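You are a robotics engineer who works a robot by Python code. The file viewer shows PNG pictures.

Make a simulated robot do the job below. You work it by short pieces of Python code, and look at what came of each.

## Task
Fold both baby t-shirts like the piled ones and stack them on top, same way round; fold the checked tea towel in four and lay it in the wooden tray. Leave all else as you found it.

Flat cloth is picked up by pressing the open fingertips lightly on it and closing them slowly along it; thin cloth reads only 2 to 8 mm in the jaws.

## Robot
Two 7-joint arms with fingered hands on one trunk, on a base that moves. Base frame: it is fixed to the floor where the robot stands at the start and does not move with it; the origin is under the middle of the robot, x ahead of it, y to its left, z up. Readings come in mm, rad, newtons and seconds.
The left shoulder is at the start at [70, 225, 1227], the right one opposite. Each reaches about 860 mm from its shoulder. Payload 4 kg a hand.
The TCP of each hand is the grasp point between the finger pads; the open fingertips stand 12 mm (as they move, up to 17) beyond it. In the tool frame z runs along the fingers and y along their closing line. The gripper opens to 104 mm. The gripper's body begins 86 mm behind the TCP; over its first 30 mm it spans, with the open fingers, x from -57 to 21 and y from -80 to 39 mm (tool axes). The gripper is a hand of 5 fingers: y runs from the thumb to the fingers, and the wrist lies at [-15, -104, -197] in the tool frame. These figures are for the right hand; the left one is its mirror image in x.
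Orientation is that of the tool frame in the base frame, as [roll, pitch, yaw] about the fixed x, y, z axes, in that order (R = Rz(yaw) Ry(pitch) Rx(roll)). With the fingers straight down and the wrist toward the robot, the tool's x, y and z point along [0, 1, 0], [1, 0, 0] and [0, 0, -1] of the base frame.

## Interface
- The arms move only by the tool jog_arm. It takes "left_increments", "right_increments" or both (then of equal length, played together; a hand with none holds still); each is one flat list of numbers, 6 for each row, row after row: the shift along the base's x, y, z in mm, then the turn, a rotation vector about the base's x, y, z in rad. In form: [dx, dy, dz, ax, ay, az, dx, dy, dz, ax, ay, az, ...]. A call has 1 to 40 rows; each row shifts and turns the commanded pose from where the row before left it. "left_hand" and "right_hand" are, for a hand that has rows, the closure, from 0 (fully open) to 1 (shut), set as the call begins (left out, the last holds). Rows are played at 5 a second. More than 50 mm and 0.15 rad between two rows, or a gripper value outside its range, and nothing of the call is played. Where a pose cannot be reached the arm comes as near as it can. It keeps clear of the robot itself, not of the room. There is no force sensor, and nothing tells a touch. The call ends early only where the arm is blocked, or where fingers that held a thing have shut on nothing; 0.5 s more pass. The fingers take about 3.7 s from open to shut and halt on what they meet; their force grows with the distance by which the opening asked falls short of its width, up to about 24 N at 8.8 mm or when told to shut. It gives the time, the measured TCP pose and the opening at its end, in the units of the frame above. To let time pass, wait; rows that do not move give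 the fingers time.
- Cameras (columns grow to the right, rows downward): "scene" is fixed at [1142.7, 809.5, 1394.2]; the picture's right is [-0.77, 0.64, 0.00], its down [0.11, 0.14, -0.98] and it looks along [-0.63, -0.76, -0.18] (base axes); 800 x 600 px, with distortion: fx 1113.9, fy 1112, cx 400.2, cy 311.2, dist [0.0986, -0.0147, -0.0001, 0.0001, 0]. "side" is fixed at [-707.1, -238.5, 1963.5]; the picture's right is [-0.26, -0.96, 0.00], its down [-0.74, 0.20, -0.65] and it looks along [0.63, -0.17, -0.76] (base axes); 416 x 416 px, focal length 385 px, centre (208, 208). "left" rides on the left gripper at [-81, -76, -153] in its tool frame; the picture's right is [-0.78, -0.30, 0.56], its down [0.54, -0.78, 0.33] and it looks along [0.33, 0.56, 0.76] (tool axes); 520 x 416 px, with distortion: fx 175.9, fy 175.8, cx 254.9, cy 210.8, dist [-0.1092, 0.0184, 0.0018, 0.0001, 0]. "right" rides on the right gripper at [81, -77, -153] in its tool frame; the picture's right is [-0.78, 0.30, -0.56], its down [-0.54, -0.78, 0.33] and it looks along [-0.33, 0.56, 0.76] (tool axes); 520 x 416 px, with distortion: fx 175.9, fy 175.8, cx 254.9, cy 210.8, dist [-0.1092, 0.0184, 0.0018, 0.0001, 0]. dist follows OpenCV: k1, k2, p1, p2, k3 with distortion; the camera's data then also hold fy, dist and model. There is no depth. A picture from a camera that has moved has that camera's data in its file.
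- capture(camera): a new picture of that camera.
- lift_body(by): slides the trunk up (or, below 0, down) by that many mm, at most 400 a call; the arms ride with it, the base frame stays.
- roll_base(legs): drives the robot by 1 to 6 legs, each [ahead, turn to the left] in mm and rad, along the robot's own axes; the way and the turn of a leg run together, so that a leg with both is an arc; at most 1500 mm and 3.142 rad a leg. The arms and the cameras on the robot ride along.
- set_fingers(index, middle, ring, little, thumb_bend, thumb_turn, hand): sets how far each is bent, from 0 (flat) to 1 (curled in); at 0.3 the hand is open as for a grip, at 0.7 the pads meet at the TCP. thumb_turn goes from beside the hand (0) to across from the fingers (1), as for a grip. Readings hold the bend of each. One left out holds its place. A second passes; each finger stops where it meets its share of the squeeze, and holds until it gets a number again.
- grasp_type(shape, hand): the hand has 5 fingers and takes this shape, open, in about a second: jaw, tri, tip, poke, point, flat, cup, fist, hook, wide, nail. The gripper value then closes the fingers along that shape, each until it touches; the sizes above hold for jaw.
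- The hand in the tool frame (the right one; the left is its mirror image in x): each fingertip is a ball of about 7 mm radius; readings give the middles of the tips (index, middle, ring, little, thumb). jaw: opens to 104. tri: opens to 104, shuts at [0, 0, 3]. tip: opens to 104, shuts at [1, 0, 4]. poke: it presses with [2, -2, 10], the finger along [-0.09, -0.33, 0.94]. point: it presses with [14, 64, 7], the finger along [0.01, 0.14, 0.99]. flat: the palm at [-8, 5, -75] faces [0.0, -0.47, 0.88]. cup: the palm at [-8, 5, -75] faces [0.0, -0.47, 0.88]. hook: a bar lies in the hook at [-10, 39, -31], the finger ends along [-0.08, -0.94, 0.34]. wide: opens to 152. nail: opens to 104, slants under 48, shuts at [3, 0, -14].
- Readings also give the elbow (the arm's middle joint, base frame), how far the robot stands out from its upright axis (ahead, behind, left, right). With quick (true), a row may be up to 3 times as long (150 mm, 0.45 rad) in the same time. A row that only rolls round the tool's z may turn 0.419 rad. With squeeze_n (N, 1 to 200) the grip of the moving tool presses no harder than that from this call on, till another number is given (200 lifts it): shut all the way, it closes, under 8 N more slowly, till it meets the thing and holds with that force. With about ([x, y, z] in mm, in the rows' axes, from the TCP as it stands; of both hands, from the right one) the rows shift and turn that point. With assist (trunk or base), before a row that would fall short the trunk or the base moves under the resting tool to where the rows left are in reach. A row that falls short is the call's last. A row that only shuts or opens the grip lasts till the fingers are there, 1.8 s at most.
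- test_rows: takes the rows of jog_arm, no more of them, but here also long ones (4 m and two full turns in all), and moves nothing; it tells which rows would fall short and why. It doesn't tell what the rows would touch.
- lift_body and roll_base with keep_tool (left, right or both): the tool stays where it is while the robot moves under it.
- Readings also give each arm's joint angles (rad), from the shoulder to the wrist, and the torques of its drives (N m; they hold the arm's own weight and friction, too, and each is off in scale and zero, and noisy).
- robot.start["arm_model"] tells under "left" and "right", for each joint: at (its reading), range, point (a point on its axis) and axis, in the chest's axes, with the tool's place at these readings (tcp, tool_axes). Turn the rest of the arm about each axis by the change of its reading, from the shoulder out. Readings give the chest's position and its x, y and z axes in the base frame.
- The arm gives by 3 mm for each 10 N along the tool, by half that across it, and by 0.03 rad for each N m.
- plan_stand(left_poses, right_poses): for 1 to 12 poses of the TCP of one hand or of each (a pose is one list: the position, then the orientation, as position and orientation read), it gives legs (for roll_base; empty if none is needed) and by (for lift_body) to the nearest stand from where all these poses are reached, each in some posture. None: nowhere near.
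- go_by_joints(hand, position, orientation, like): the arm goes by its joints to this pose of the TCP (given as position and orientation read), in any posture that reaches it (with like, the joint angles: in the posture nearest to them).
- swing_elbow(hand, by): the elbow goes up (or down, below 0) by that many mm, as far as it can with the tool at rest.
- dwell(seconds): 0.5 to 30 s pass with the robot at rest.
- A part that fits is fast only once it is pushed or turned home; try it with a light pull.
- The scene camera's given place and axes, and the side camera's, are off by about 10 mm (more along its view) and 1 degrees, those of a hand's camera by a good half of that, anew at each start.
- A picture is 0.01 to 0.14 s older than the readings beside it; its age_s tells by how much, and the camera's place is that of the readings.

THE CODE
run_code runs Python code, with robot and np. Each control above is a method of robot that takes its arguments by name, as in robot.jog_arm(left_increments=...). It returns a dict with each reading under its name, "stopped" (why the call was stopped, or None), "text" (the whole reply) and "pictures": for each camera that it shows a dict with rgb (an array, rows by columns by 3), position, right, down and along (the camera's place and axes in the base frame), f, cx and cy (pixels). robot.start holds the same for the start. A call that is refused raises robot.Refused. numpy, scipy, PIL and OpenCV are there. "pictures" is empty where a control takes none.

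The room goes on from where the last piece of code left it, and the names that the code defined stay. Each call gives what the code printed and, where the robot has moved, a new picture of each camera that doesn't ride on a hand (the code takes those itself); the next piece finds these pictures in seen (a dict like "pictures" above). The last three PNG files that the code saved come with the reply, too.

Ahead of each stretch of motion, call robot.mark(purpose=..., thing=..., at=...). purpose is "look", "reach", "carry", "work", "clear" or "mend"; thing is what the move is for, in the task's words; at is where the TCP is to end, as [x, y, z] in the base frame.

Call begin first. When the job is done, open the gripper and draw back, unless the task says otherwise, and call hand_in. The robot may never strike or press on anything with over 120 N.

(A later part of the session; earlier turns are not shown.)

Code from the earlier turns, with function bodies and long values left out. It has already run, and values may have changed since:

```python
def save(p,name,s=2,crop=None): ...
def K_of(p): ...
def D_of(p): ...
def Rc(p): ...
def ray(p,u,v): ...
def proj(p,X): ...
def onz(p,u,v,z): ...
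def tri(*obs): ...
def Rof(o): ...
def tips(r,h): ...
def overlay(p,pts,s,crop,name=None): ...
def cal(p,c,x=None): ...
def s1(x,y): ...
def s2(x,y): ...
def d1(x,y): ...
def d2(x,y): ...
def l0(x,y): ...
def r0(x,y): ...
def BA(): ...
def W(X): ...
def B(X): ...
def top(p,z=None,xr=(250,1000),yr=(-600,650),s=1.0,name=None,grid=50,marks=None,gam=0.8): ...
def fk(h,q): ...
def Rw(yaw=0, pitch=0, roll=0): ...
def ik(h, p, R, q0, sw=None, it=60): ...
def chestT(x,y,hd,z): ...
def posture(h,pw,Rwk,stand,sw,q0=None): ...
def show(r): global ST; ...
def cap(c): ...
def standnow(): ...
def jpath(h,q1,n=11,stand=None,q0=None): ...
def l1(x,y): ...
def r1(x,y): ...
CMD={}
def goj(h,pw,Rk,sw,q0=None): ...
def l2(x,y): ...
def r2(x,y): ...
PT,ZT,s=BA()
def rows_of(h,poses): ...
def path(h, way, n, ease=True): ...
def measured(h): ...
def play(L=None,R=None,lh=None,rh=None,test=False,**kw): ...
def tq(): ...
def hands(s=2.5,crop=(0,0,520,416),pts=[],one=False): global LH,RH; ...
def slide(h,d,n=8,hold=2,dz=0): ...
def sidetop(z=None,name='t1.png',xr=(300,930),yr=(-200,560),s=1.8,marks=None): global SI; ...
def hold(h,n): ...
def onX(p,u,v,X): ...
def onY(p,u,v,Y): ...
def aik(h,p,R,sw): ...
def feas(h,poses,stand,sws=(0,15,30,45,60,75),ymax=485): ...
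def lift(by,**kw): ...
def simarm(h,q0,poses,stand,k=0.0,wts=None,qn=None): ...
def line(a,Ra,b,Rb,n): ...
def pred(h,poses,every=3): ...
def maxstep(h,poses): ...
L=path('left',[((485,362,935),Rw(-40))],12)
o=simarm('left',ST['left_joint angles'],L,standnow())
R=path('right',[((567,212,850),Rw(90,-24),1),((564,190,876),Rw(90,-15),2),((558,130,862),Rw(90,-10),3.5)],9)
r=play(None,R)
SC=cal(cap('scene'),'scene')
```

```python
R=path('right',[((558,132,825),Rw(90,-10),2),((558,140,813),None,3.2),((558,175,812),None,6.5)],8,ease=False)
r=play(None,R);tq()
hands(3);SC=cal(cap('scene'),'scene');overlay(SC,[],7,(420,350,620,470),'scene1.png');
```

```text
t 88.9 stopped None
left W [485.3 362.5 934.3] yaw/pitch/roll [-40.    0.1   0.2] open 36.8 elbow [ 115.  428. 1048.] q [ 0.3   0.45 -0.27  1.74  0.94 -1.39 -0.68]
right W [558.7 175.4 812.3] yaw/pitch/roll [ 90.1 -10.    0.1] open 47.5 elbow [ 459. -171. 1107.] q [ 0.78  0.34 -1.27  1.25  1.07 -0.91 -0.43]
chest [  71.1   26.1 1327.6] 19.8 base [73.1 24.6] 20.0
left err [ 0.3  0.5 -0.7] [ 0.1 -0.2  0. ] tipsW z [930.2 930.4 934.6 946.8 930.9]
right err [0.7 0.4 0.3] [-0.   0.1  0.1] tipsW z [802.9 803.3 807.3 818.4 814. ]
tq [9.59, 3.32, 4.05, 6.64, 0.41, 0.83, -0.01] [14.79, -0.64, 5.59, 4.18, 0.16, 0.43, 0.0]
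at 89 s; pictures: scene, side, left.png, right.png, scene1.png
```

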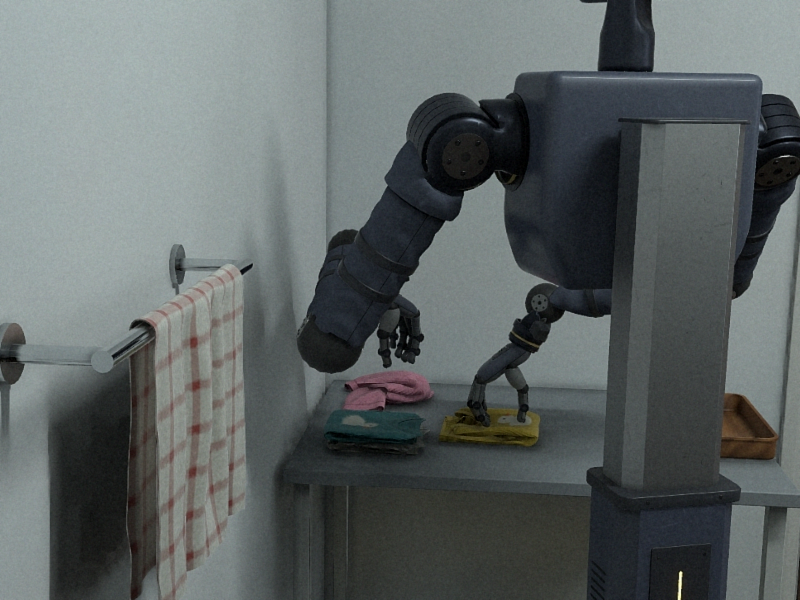

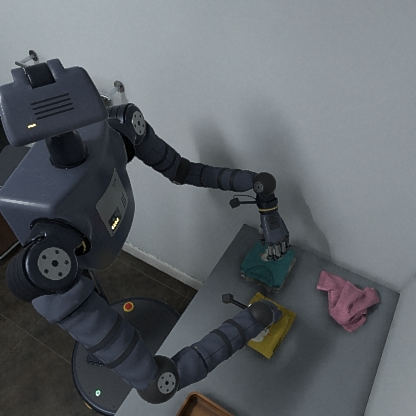

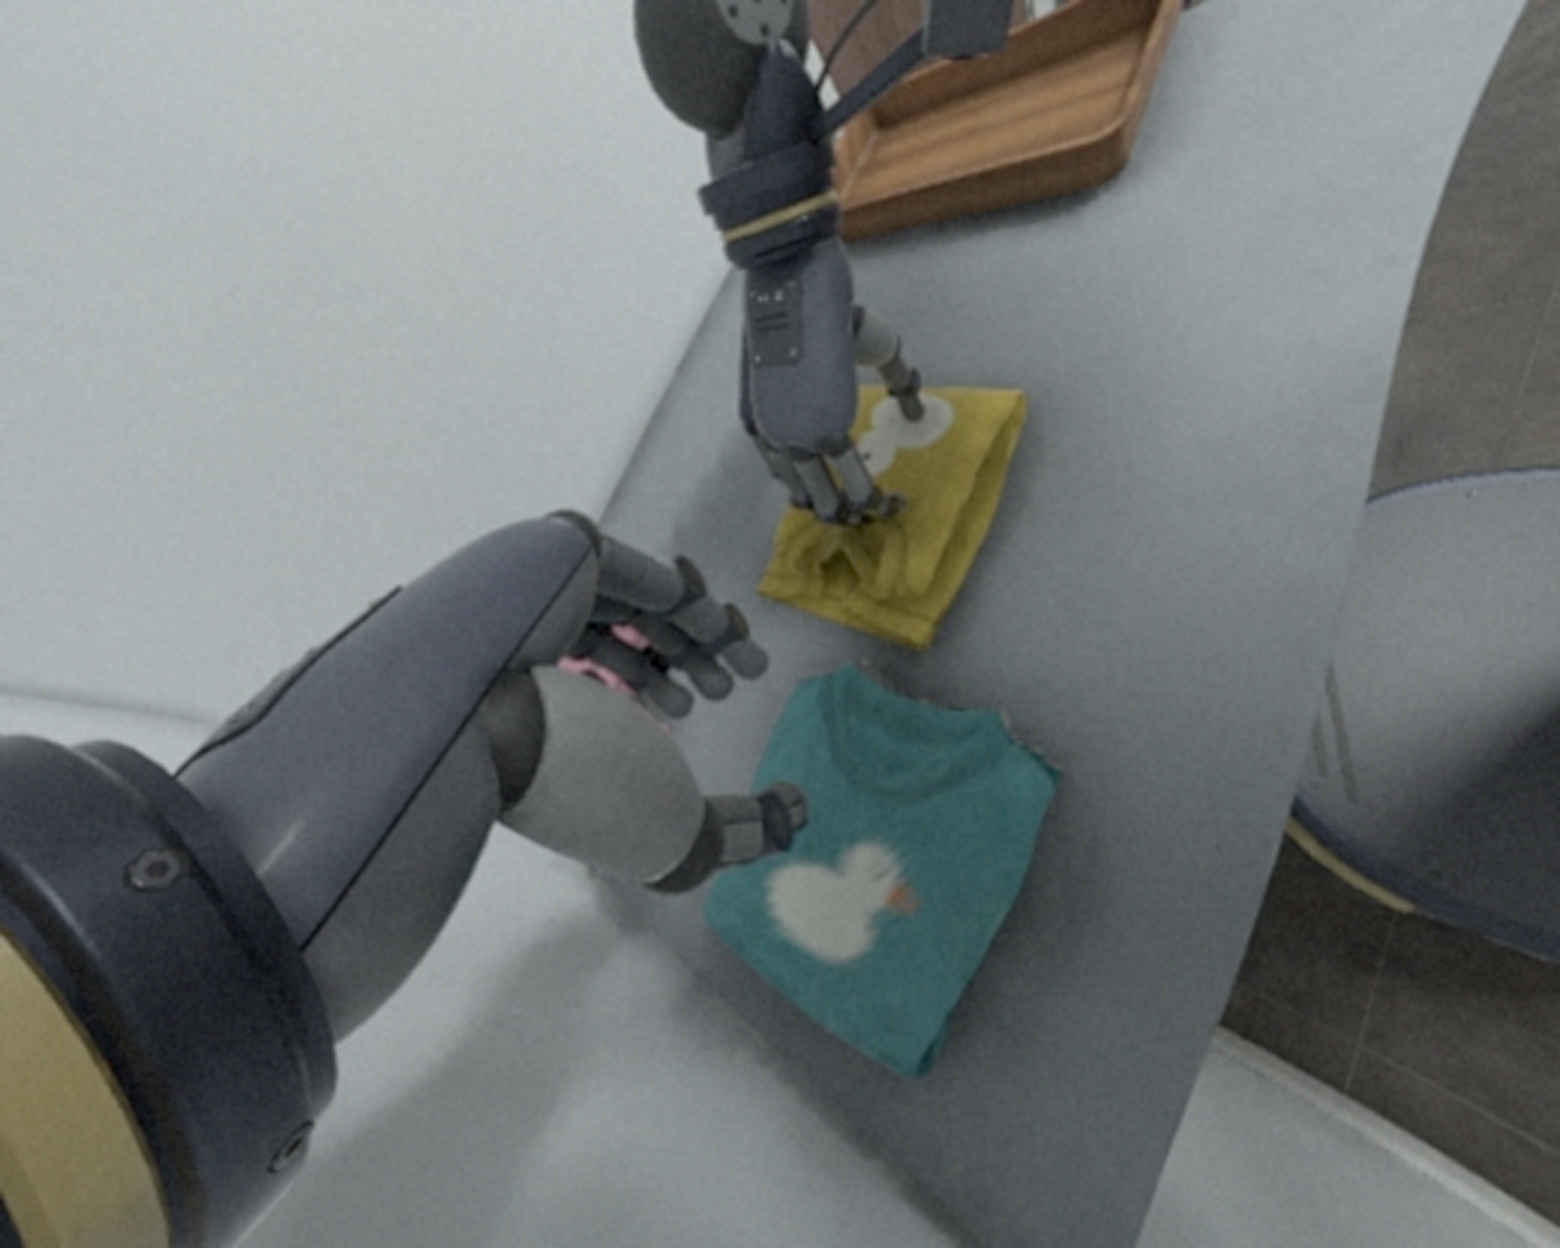

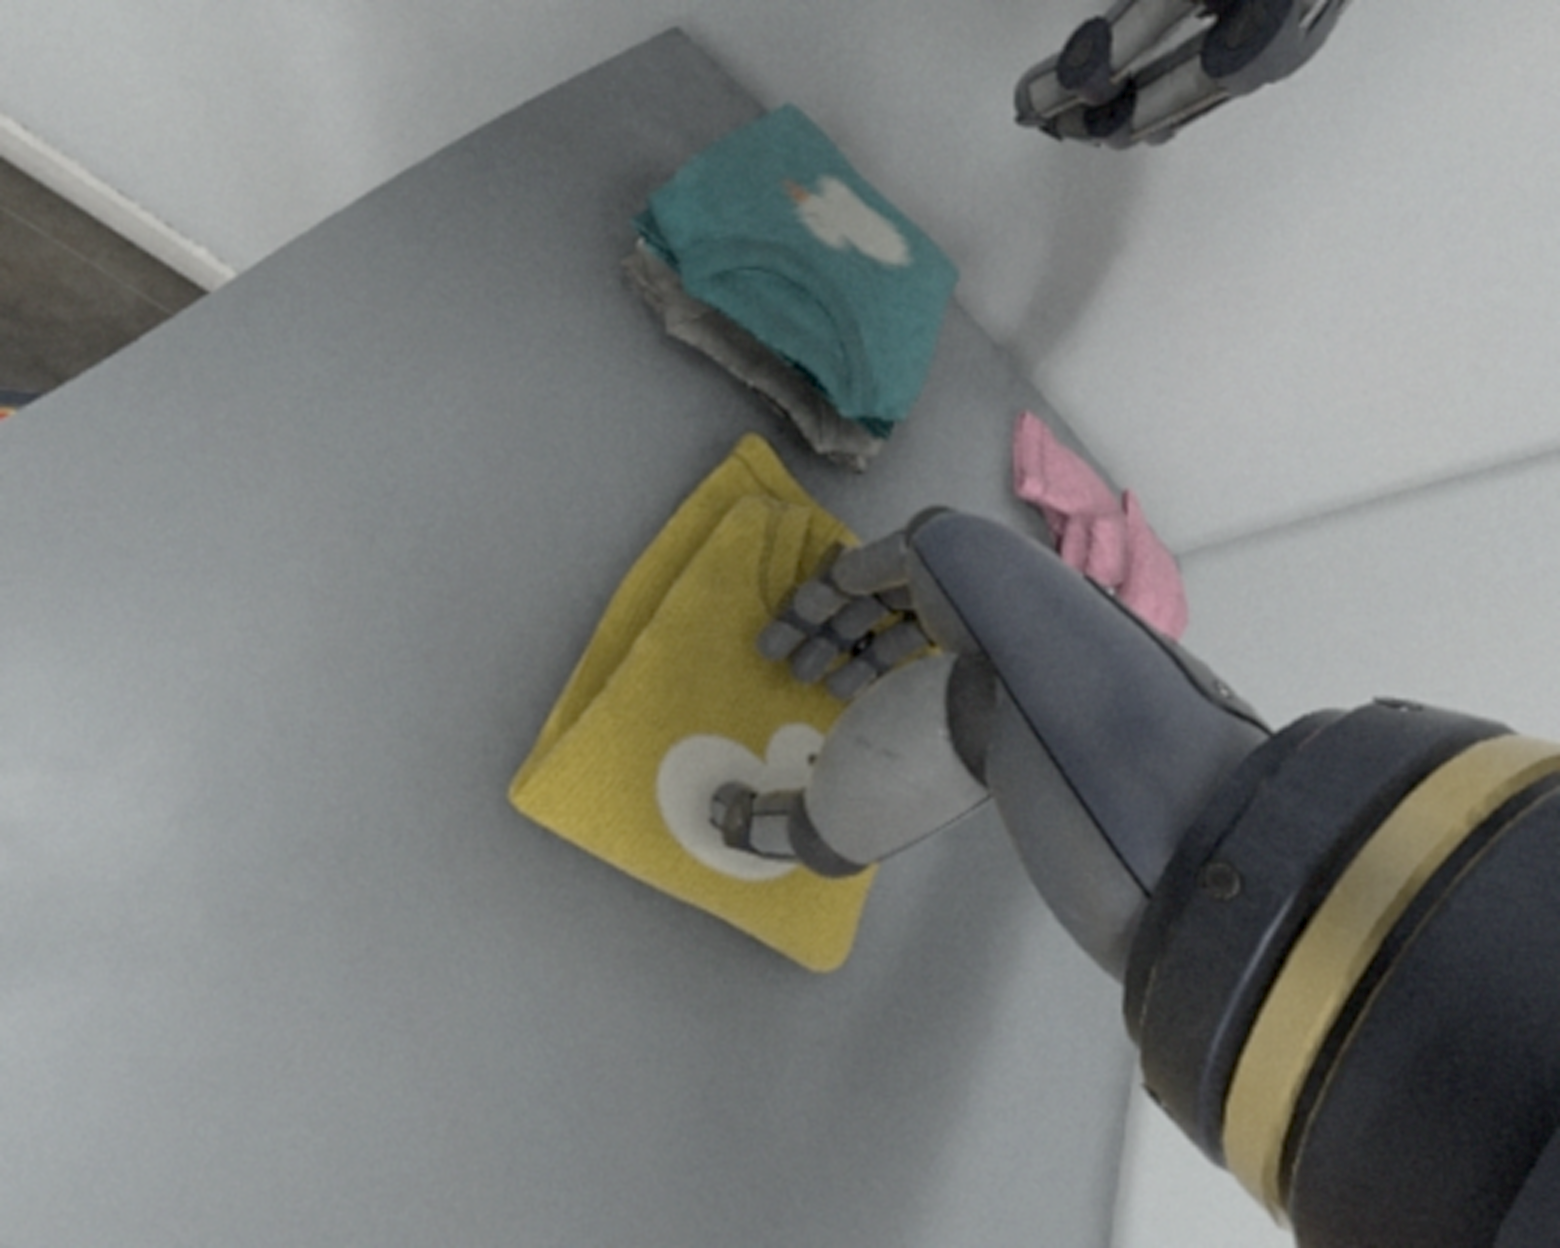

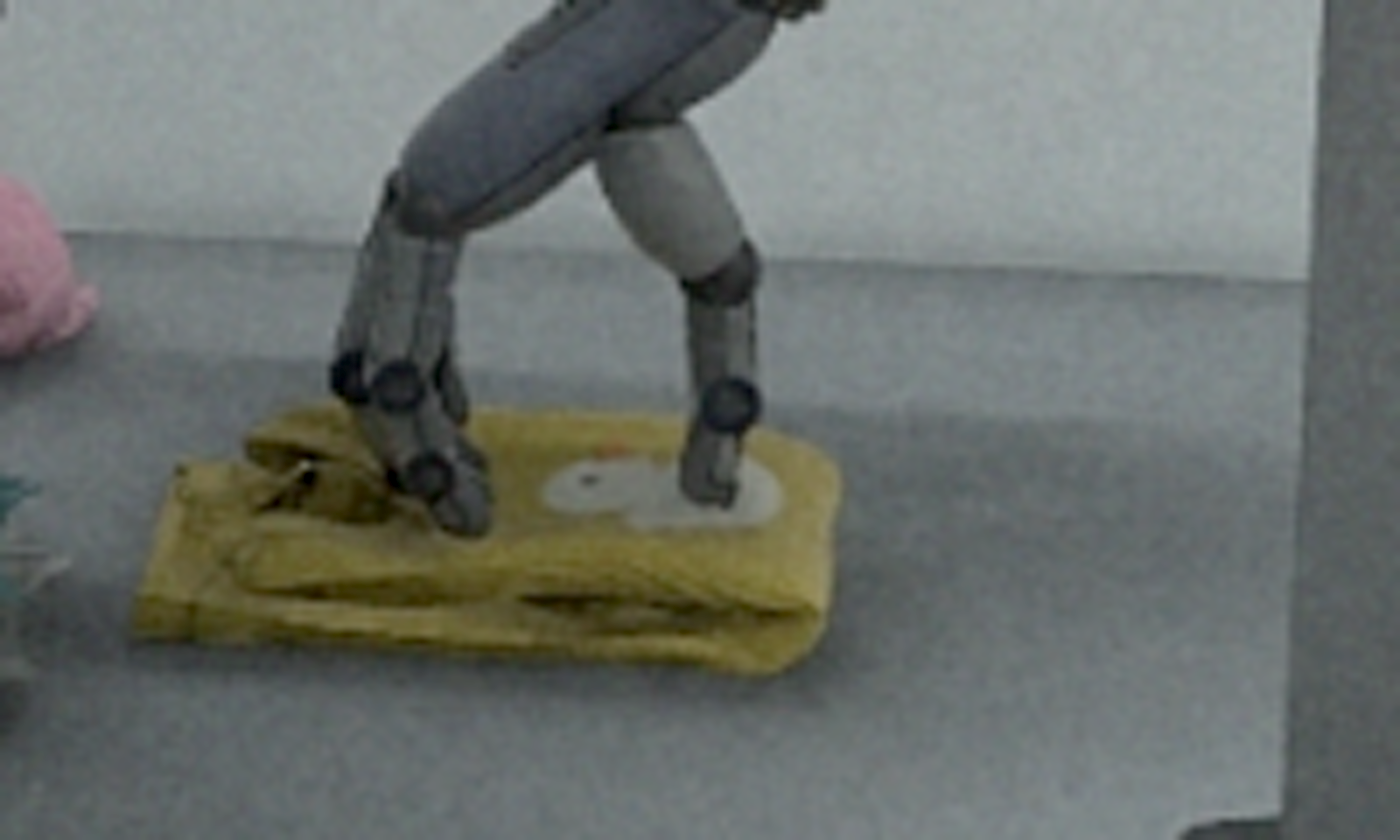

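```python
R=path('right',[((558,188,822),Rw(90,-10),1.5),((555,180,865),Rw(88,-5),3),((520,20,925),Rw(55,5),8),((490,-90,930),Rw(35,5),12)],22)
L=path('left',[((487,358,935),Rw(-42),2.5),((545,230,915),Rw(-70,-4),8),((568,135,858),Rw(-90,-8),12)],22)
print(maxstep('right',R),maxstep('left',L));pred('right',R,4);pred('left',L,4)
print([int(np.linalg.norm(a[0]-b[0])) for a,b in zip(L,R)])
sv=dict(CMD);q1=simarm('left',ST['left_joint angles'],L,standnow())[-1][0];CMD['left']=L[-1]
L2_=path('left',[((568,128,797),Rw(-90,-8),2),((568,140,797),Rw(-90,-8),3),((565,170,890),Rw(-90,0),5),((550,230,975),Rw(-80,10),7),((510,260,995),Rw(0,15),12),((487,290,985),Rw(90,22),17),((487,400,935),Rw(90,20),20),((487,452,848),Rw(90,8),23)],46,ease=False)
for (p,_),(q,E) in list(zip(L2_,simarm('left',q1,L2_,standnow())))[1::2]: print(p.round(0),E.round(0),q.round(2))
CMD.update(sv)
```

```text
(np.float64(28.5), np.float64(0.082)) (np.float64(22.6), np.float64(0.061))
    right 3 [558. 188. 824.] E [ 462. -163. 1110.] [ 0.8   0.32 -1.27  1.26  1.06 -0.92 -0.4 ]
    right 7 [551. 163. 882.] E [ 459. -227. 1116.] [ 0.76  0.51 -1.2   1.6   0.94 -0.92 -0.13]
    right 11 [530.  67. 918.] E [ 412. -339. 1132.] [ 0.53  0.84 -1.05  2.02  0.65 -0.88  0.32]
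    right 15 [511. -17. 927.] E [ 359. -412. 1169.] [ 0.24  1.09 -0.89  2.24  0.37 -0.82  0.7 ]
    right 19 [495. -72. 930.] E [ 333. -446. 1209.] [ 0.02  1.25 -0.79  2.34  0.16 -0.81  1.01]
    right 21 [490. -90. 930.] E [ 328. -454. 1225.] [-0.06  1.3  -0.76  2.36  0.08 -0.81  1.13]
    left 3 [486. 360. 935.] E [ 118.  429. 1048.] [ 0.32  0.45 -0.28  1.74  0.95 -1.4  -0.69]
    left 7 [496. 340. 933.] E [ 142.  426. 1053.] [ 0.39  0.42 -0.35  1.67  0.98 -1.44 -0.79]
    left 11 [531. 266. 922.] E [ 201.  394. 1059.] [ 0.53  0.27 -0.52  1.5   0.96 -1.48 -0.91]
    left 15 [554. 200. 903.] E [ 247.  356. 1072.] [ 0.63  0.11 -0.66  1.3   0.94 -1.48 -1.06]
    left 19 [565. 151. 871.] E [ 277.  317. 1084.] [ 0.7  -0.02 -0.76  1.06  0.93 -1.43 -1.23]
    left 21 [568. 135. 858.] E [ 287.  302. 1090.] [ 0.72 -0.08 -0.78  0.96  0.92 -1.4  -1.29]
[231, 226, 221, 217, 210, 202, 196, 191, 189, 190, 193, 199, 205, 211, 217, 222, 227, 232, 237, 241, 245, 248]
[568. 129. 815.] [ 290.  285. 1091.] [ 0.72 -0.13 -0.79  0.78  0.92 -1.29 -1.39]
[568. 128. 797.] [ 294.  276. 1094.] [ 0.72 -0.16 -0.79  0.69  0.92 -1.24 -1.44]
[568. 140. 797.] [ 292.  283. 1093.] [ 0.72 -0.13 -0.78  0.7   0.93 -1.25 -1.46]
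[567. 153. 832.] [ 282.  308. 1087.] [ 0.71 -0.06 -0.74  0.87  0.99 -1.35 -1.43]
[565. 170. 890.] [ 275.  334. 1087.] [ 0.71  0.02 -0.68  1.06  1.06 -1.49 -1.36]
[559. 202. 942.] [ 258.  363. 1083.] [ 0.68  0.12 -0.57  1.24  1.15 -1.56 -1.26]
[550. 230. 975.] [ 239.  384. 1078.] [ 0.64  0.19 -0.47  1.36  1.23 -1.59 -1.18]
[542. 239. 982.] [ 199.  388. 1056.] [ 0.51  0.24 -0.41  1.59  1.12 -1.47 -0.93]
[533. 246. 988.] [ 162.  382. 1037.] [ 0.38  0.26 -0.36  1.79  0.94 -1.36 -0.67]
[525. 250. 992.] [ 131.  363. 1021.] [ 0.26  0.24 -0.33  1.95  0.69 -1.29 -0.41]
[517. 255. 994.] [ 107.  329. 1008.] [ 0.15  0.16 -0.33  2.07  0.39 -1.27 -0.17]
[510. 260. 995.] [ 91. 283. 999.] [ 0.05  0.05 -0.34  2.14  0.05 -1.27  0.03]
[504. 265. 995.] [  83.  222. 1000.] [-0.03 -0.11 -0.39  2.15 -0.38 -1.26  0.23]
[498. 270. 993.] [  84.  167. 1012.] [-0.09 -0.27 -0.43  2.08 -0.8  -1.25  0.47]
[492. 274. 991.] [  99.  128. 1028.] [-0.09 -0.41 -0.45  1.95 -1.16 -1.31  0.76]
[488. 281. 988.] [ 129.  106. 1044.] [-0.02 -0.51 -0.4   1.78 -1.42 -1.45  1.03]
[487. 290. 985.] [ 169.  100. 1061.] [ 0.11 -0.59 -0.3   1.58 -1.57 -1.63  1.28]
[487. 318. 975.] [ 171.  112. 1054.] [ 0.12 -0.56 -0.24  1.6  -1.52 -1.59  1.26]
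[487. 363. 957.] [ 173.  135. 1044.] [ 0.15 -0.49 -0.15  1.61 -1.44 -1.52  1.23]
[487. 400. 935.] [ 175.  156. 1036.] [ 0.18 -0.43 -0.07  1.58 -1.36 -1.46  1.23]
[487. 422. 911.] [ 180.  170. 1033.] [ 0.2  -0.39  0.01  1.55 -1.26 -1.41  1.21]
[487. 440. 881.] [ 183.  185. 1031.] [ 0.23 -0.36  0.08  1.5  -1.16 -1.37  1.21]
[487. 452. 848.] [ 187.  198. 1029.] [ 0.25 -0.33  0.14  1.42 -1.08 -1.32  1.22]
at 89 s; pictures: none, as the robot has not moved
```

```python
R=path('right',[((558,188,822),Rw(90,-10),1.5),((555,175,865),Rw(88,-5),3),((545,15,915),Rw(55,5),8),((540,-110,915),Rw(35,5),12)],22)
robot.mark(purpose='reach',thing='yellow baby t-shirt',at=B([568,128,797]).tolist())
r=play(L,R,.65,.6)
hands(3);sidetop(z=ZT+18,xr=(400,700),yr=(30,560),s=2.8);
```

```text
t 90.0 stopped stopped in row 4 (right hand): the held thing left the tool; the commanded pose is now the measured one
left W [485.9 361.1 933.8] yaw/pitch/roll [-41.    0.    0.2] open 36.1 elbow [ 117.  429. 1048.] q [ 0.31  0.45 -0.28  1.74  0.95 -1.4  -0.69]
right W [557.7 187.7 821.3] yaw/pitch/roll [90.1 -9.9  0.1] open 40.3 elbow [ 461. -161. 1109.] q [ 0.8   0.31 -1.27  1.25  1.06 -0.92 -0.41]
chest [  71.1   25.8 1327.6] 19.8 base [73.1 24.6] 20.0
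left err [-82.1 226.1  75.8] [-7.5 -3.6 48.9] tipsW z [929.7 929.5 933.8 946.2 930.7]
right err [ 17.7 297.7 -93.7] [-13.7   7.2  54.8] tipsW z [812.2 812.4 815.6 827.4 823. ]
at 90 s; pictures: scene, side, left.png, right.png, t1.png
```

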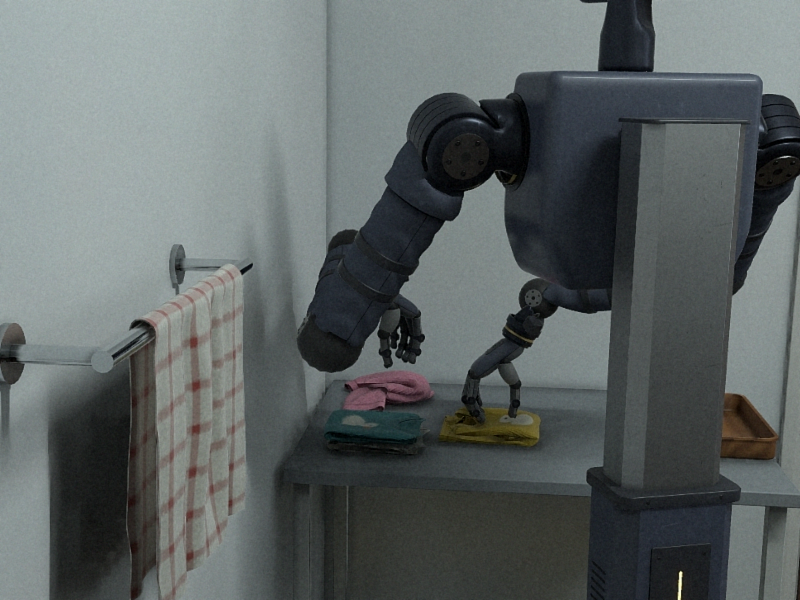

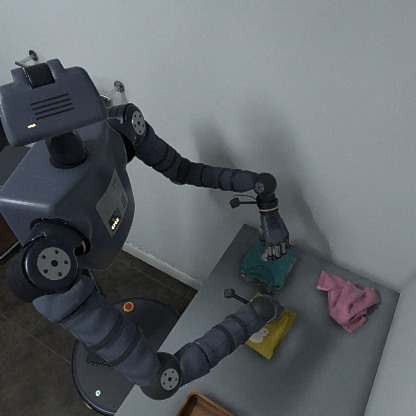

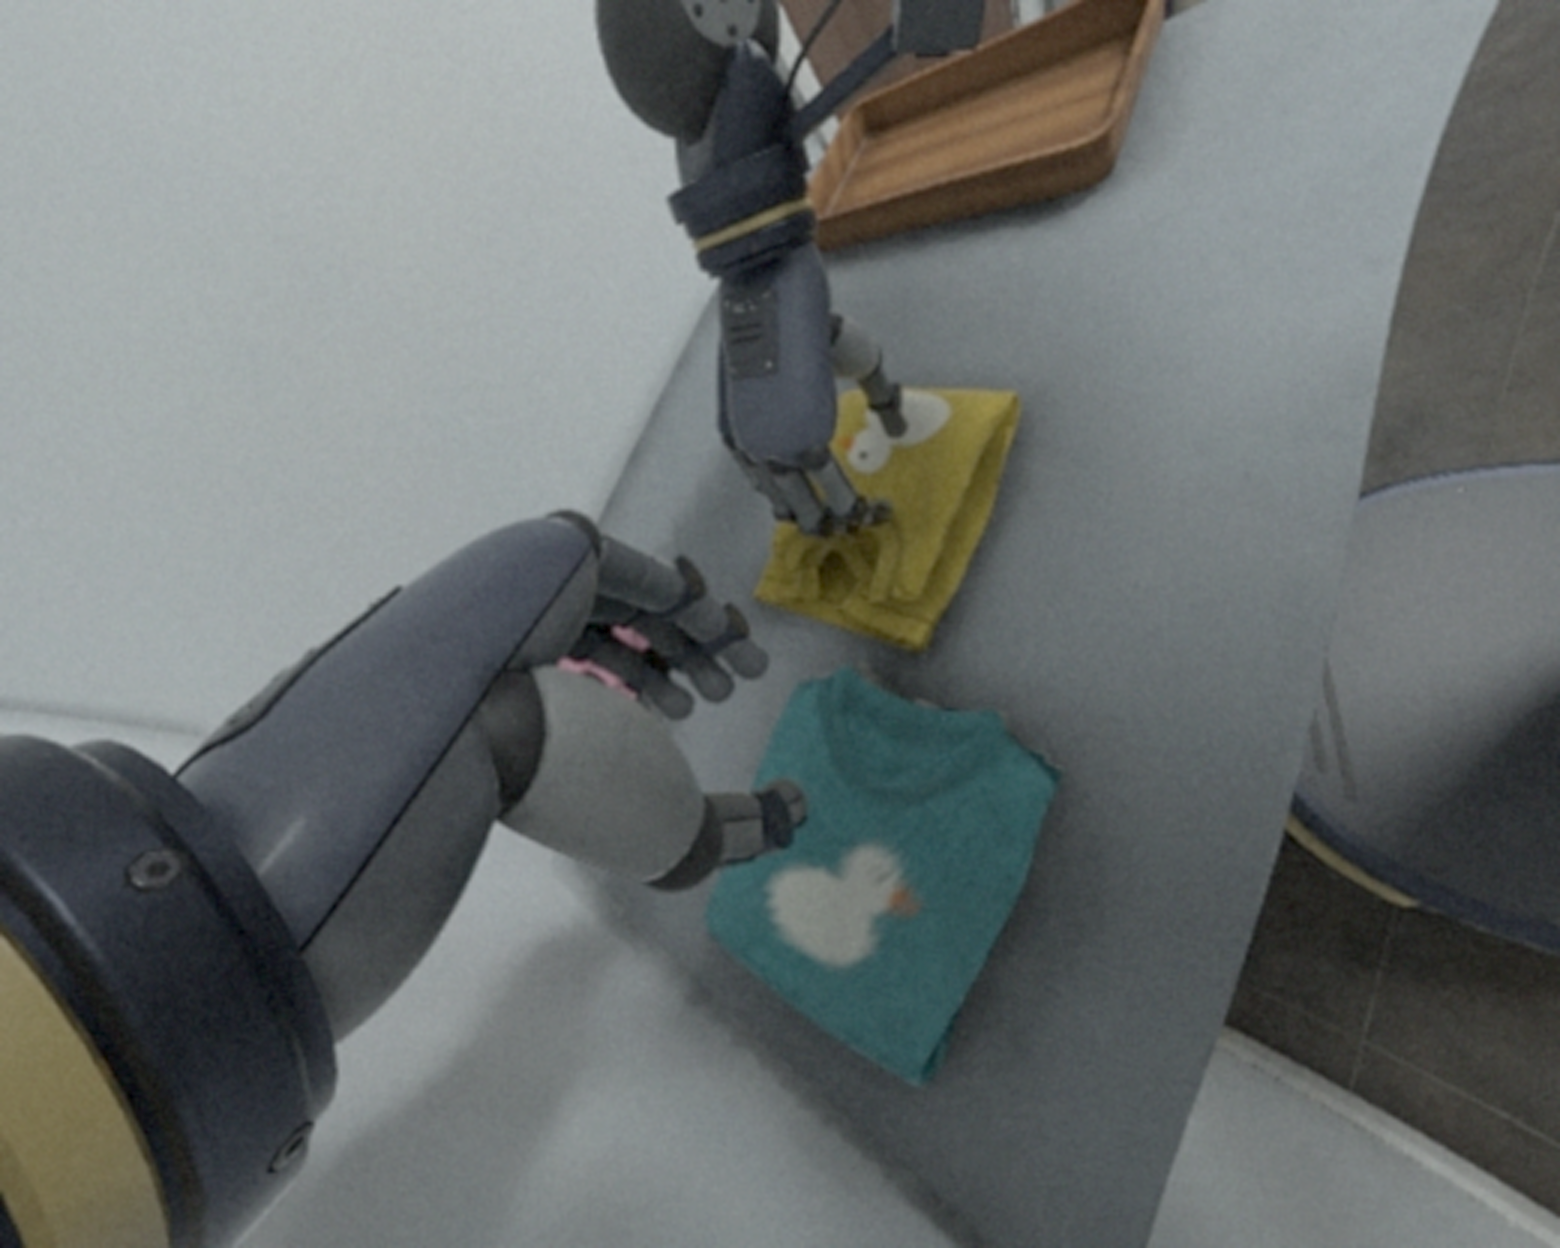

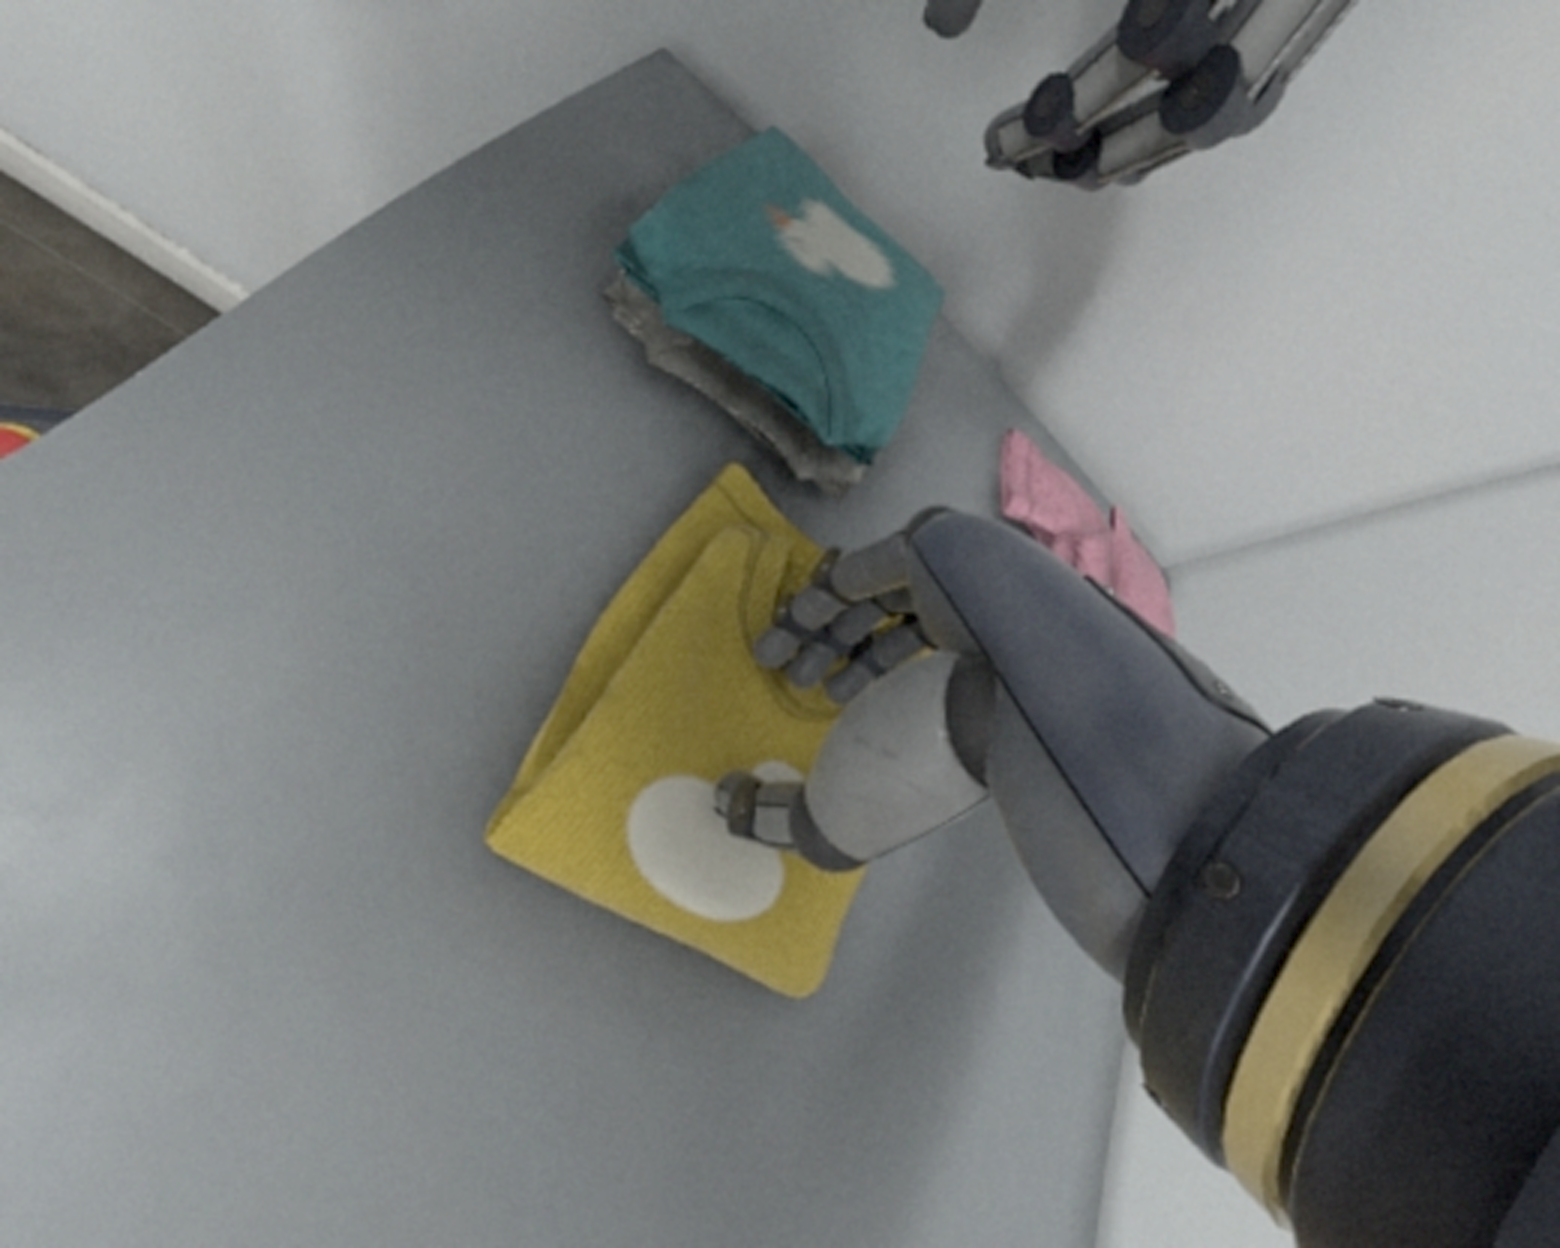

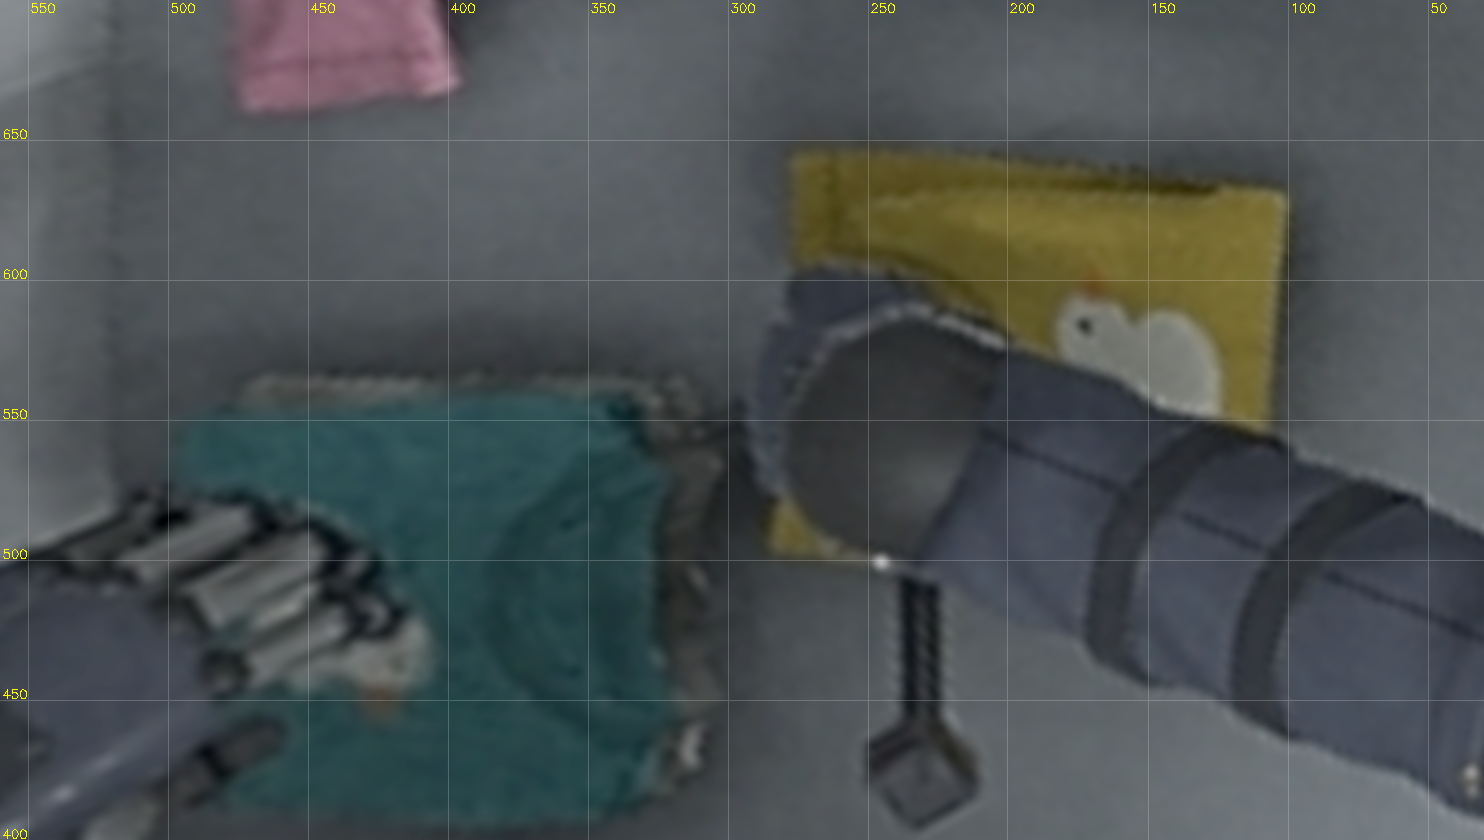

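```python
_play=play
def sync(hs=('left','right')):
    for h in hs: CMD[h]=measured(h)
def play(L=None,R=None,lh=None,rh=None,test=False,**kw):
    r=_play(L,R,lh,rh,test,**kw)
    if not test and r['stopped']:
        print('STOPPED',r['text'][:400]);sync([h for h,x in(('left',L),('right',R)) if x is not None])
    return r
sync()
R=path('right',[((555,175,865),Rw(88,-5),1.7),((545,15,915),Rw(55,5),6.7),((540,-110,915),Rw(35,5),10.7)],20)
L=path('left',[((487,358,935),Rw(-42),1.5),((545,230,915),Rw(-70,-4),6.8),((568,135,858),Rw(-90,-8),10.7)],20)
r=play(L,R)
hands(3);sidetop(z=ZT+18,xr=(400,700),yr=(30,560),s=2.8);
```

```text
t 94.5 stopped None
left W [567.8 134.1 857.9] yaw/pitch/roll [-90.1  -8.1   0.1] open 36.1 elbow [ 290.  311. 1095.] q [ 0.75 -0.05 -0.87  0.97  1.   -1.37 -1.26]
right W [ 539.8 -110.   915.3] yaw/pitch/roll [35.   5.2 -0.1] open 41.2 elbow [ 332. -452. 1224.] q [-0.02  1.29 -0.7   2.2   0.23 -0.67  1.  ]
chest [  71.1   25.3 1327.7] 19.8 base [73.1 24.6] 20.0
left err [-0.2 -0.9 -0.1] [ 0.1 -0.1 -0.1] tipsW z [850.1 850.2 854.3 866.3 858.5]
right err [-0.2  0.   0.3] [ 0.  -0.2  0. ] tipsW z [913.5 913.8 917.1 929.7 909.6]
at 94 s; pictures: scene, side, left.png, right.png, t1.png
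```

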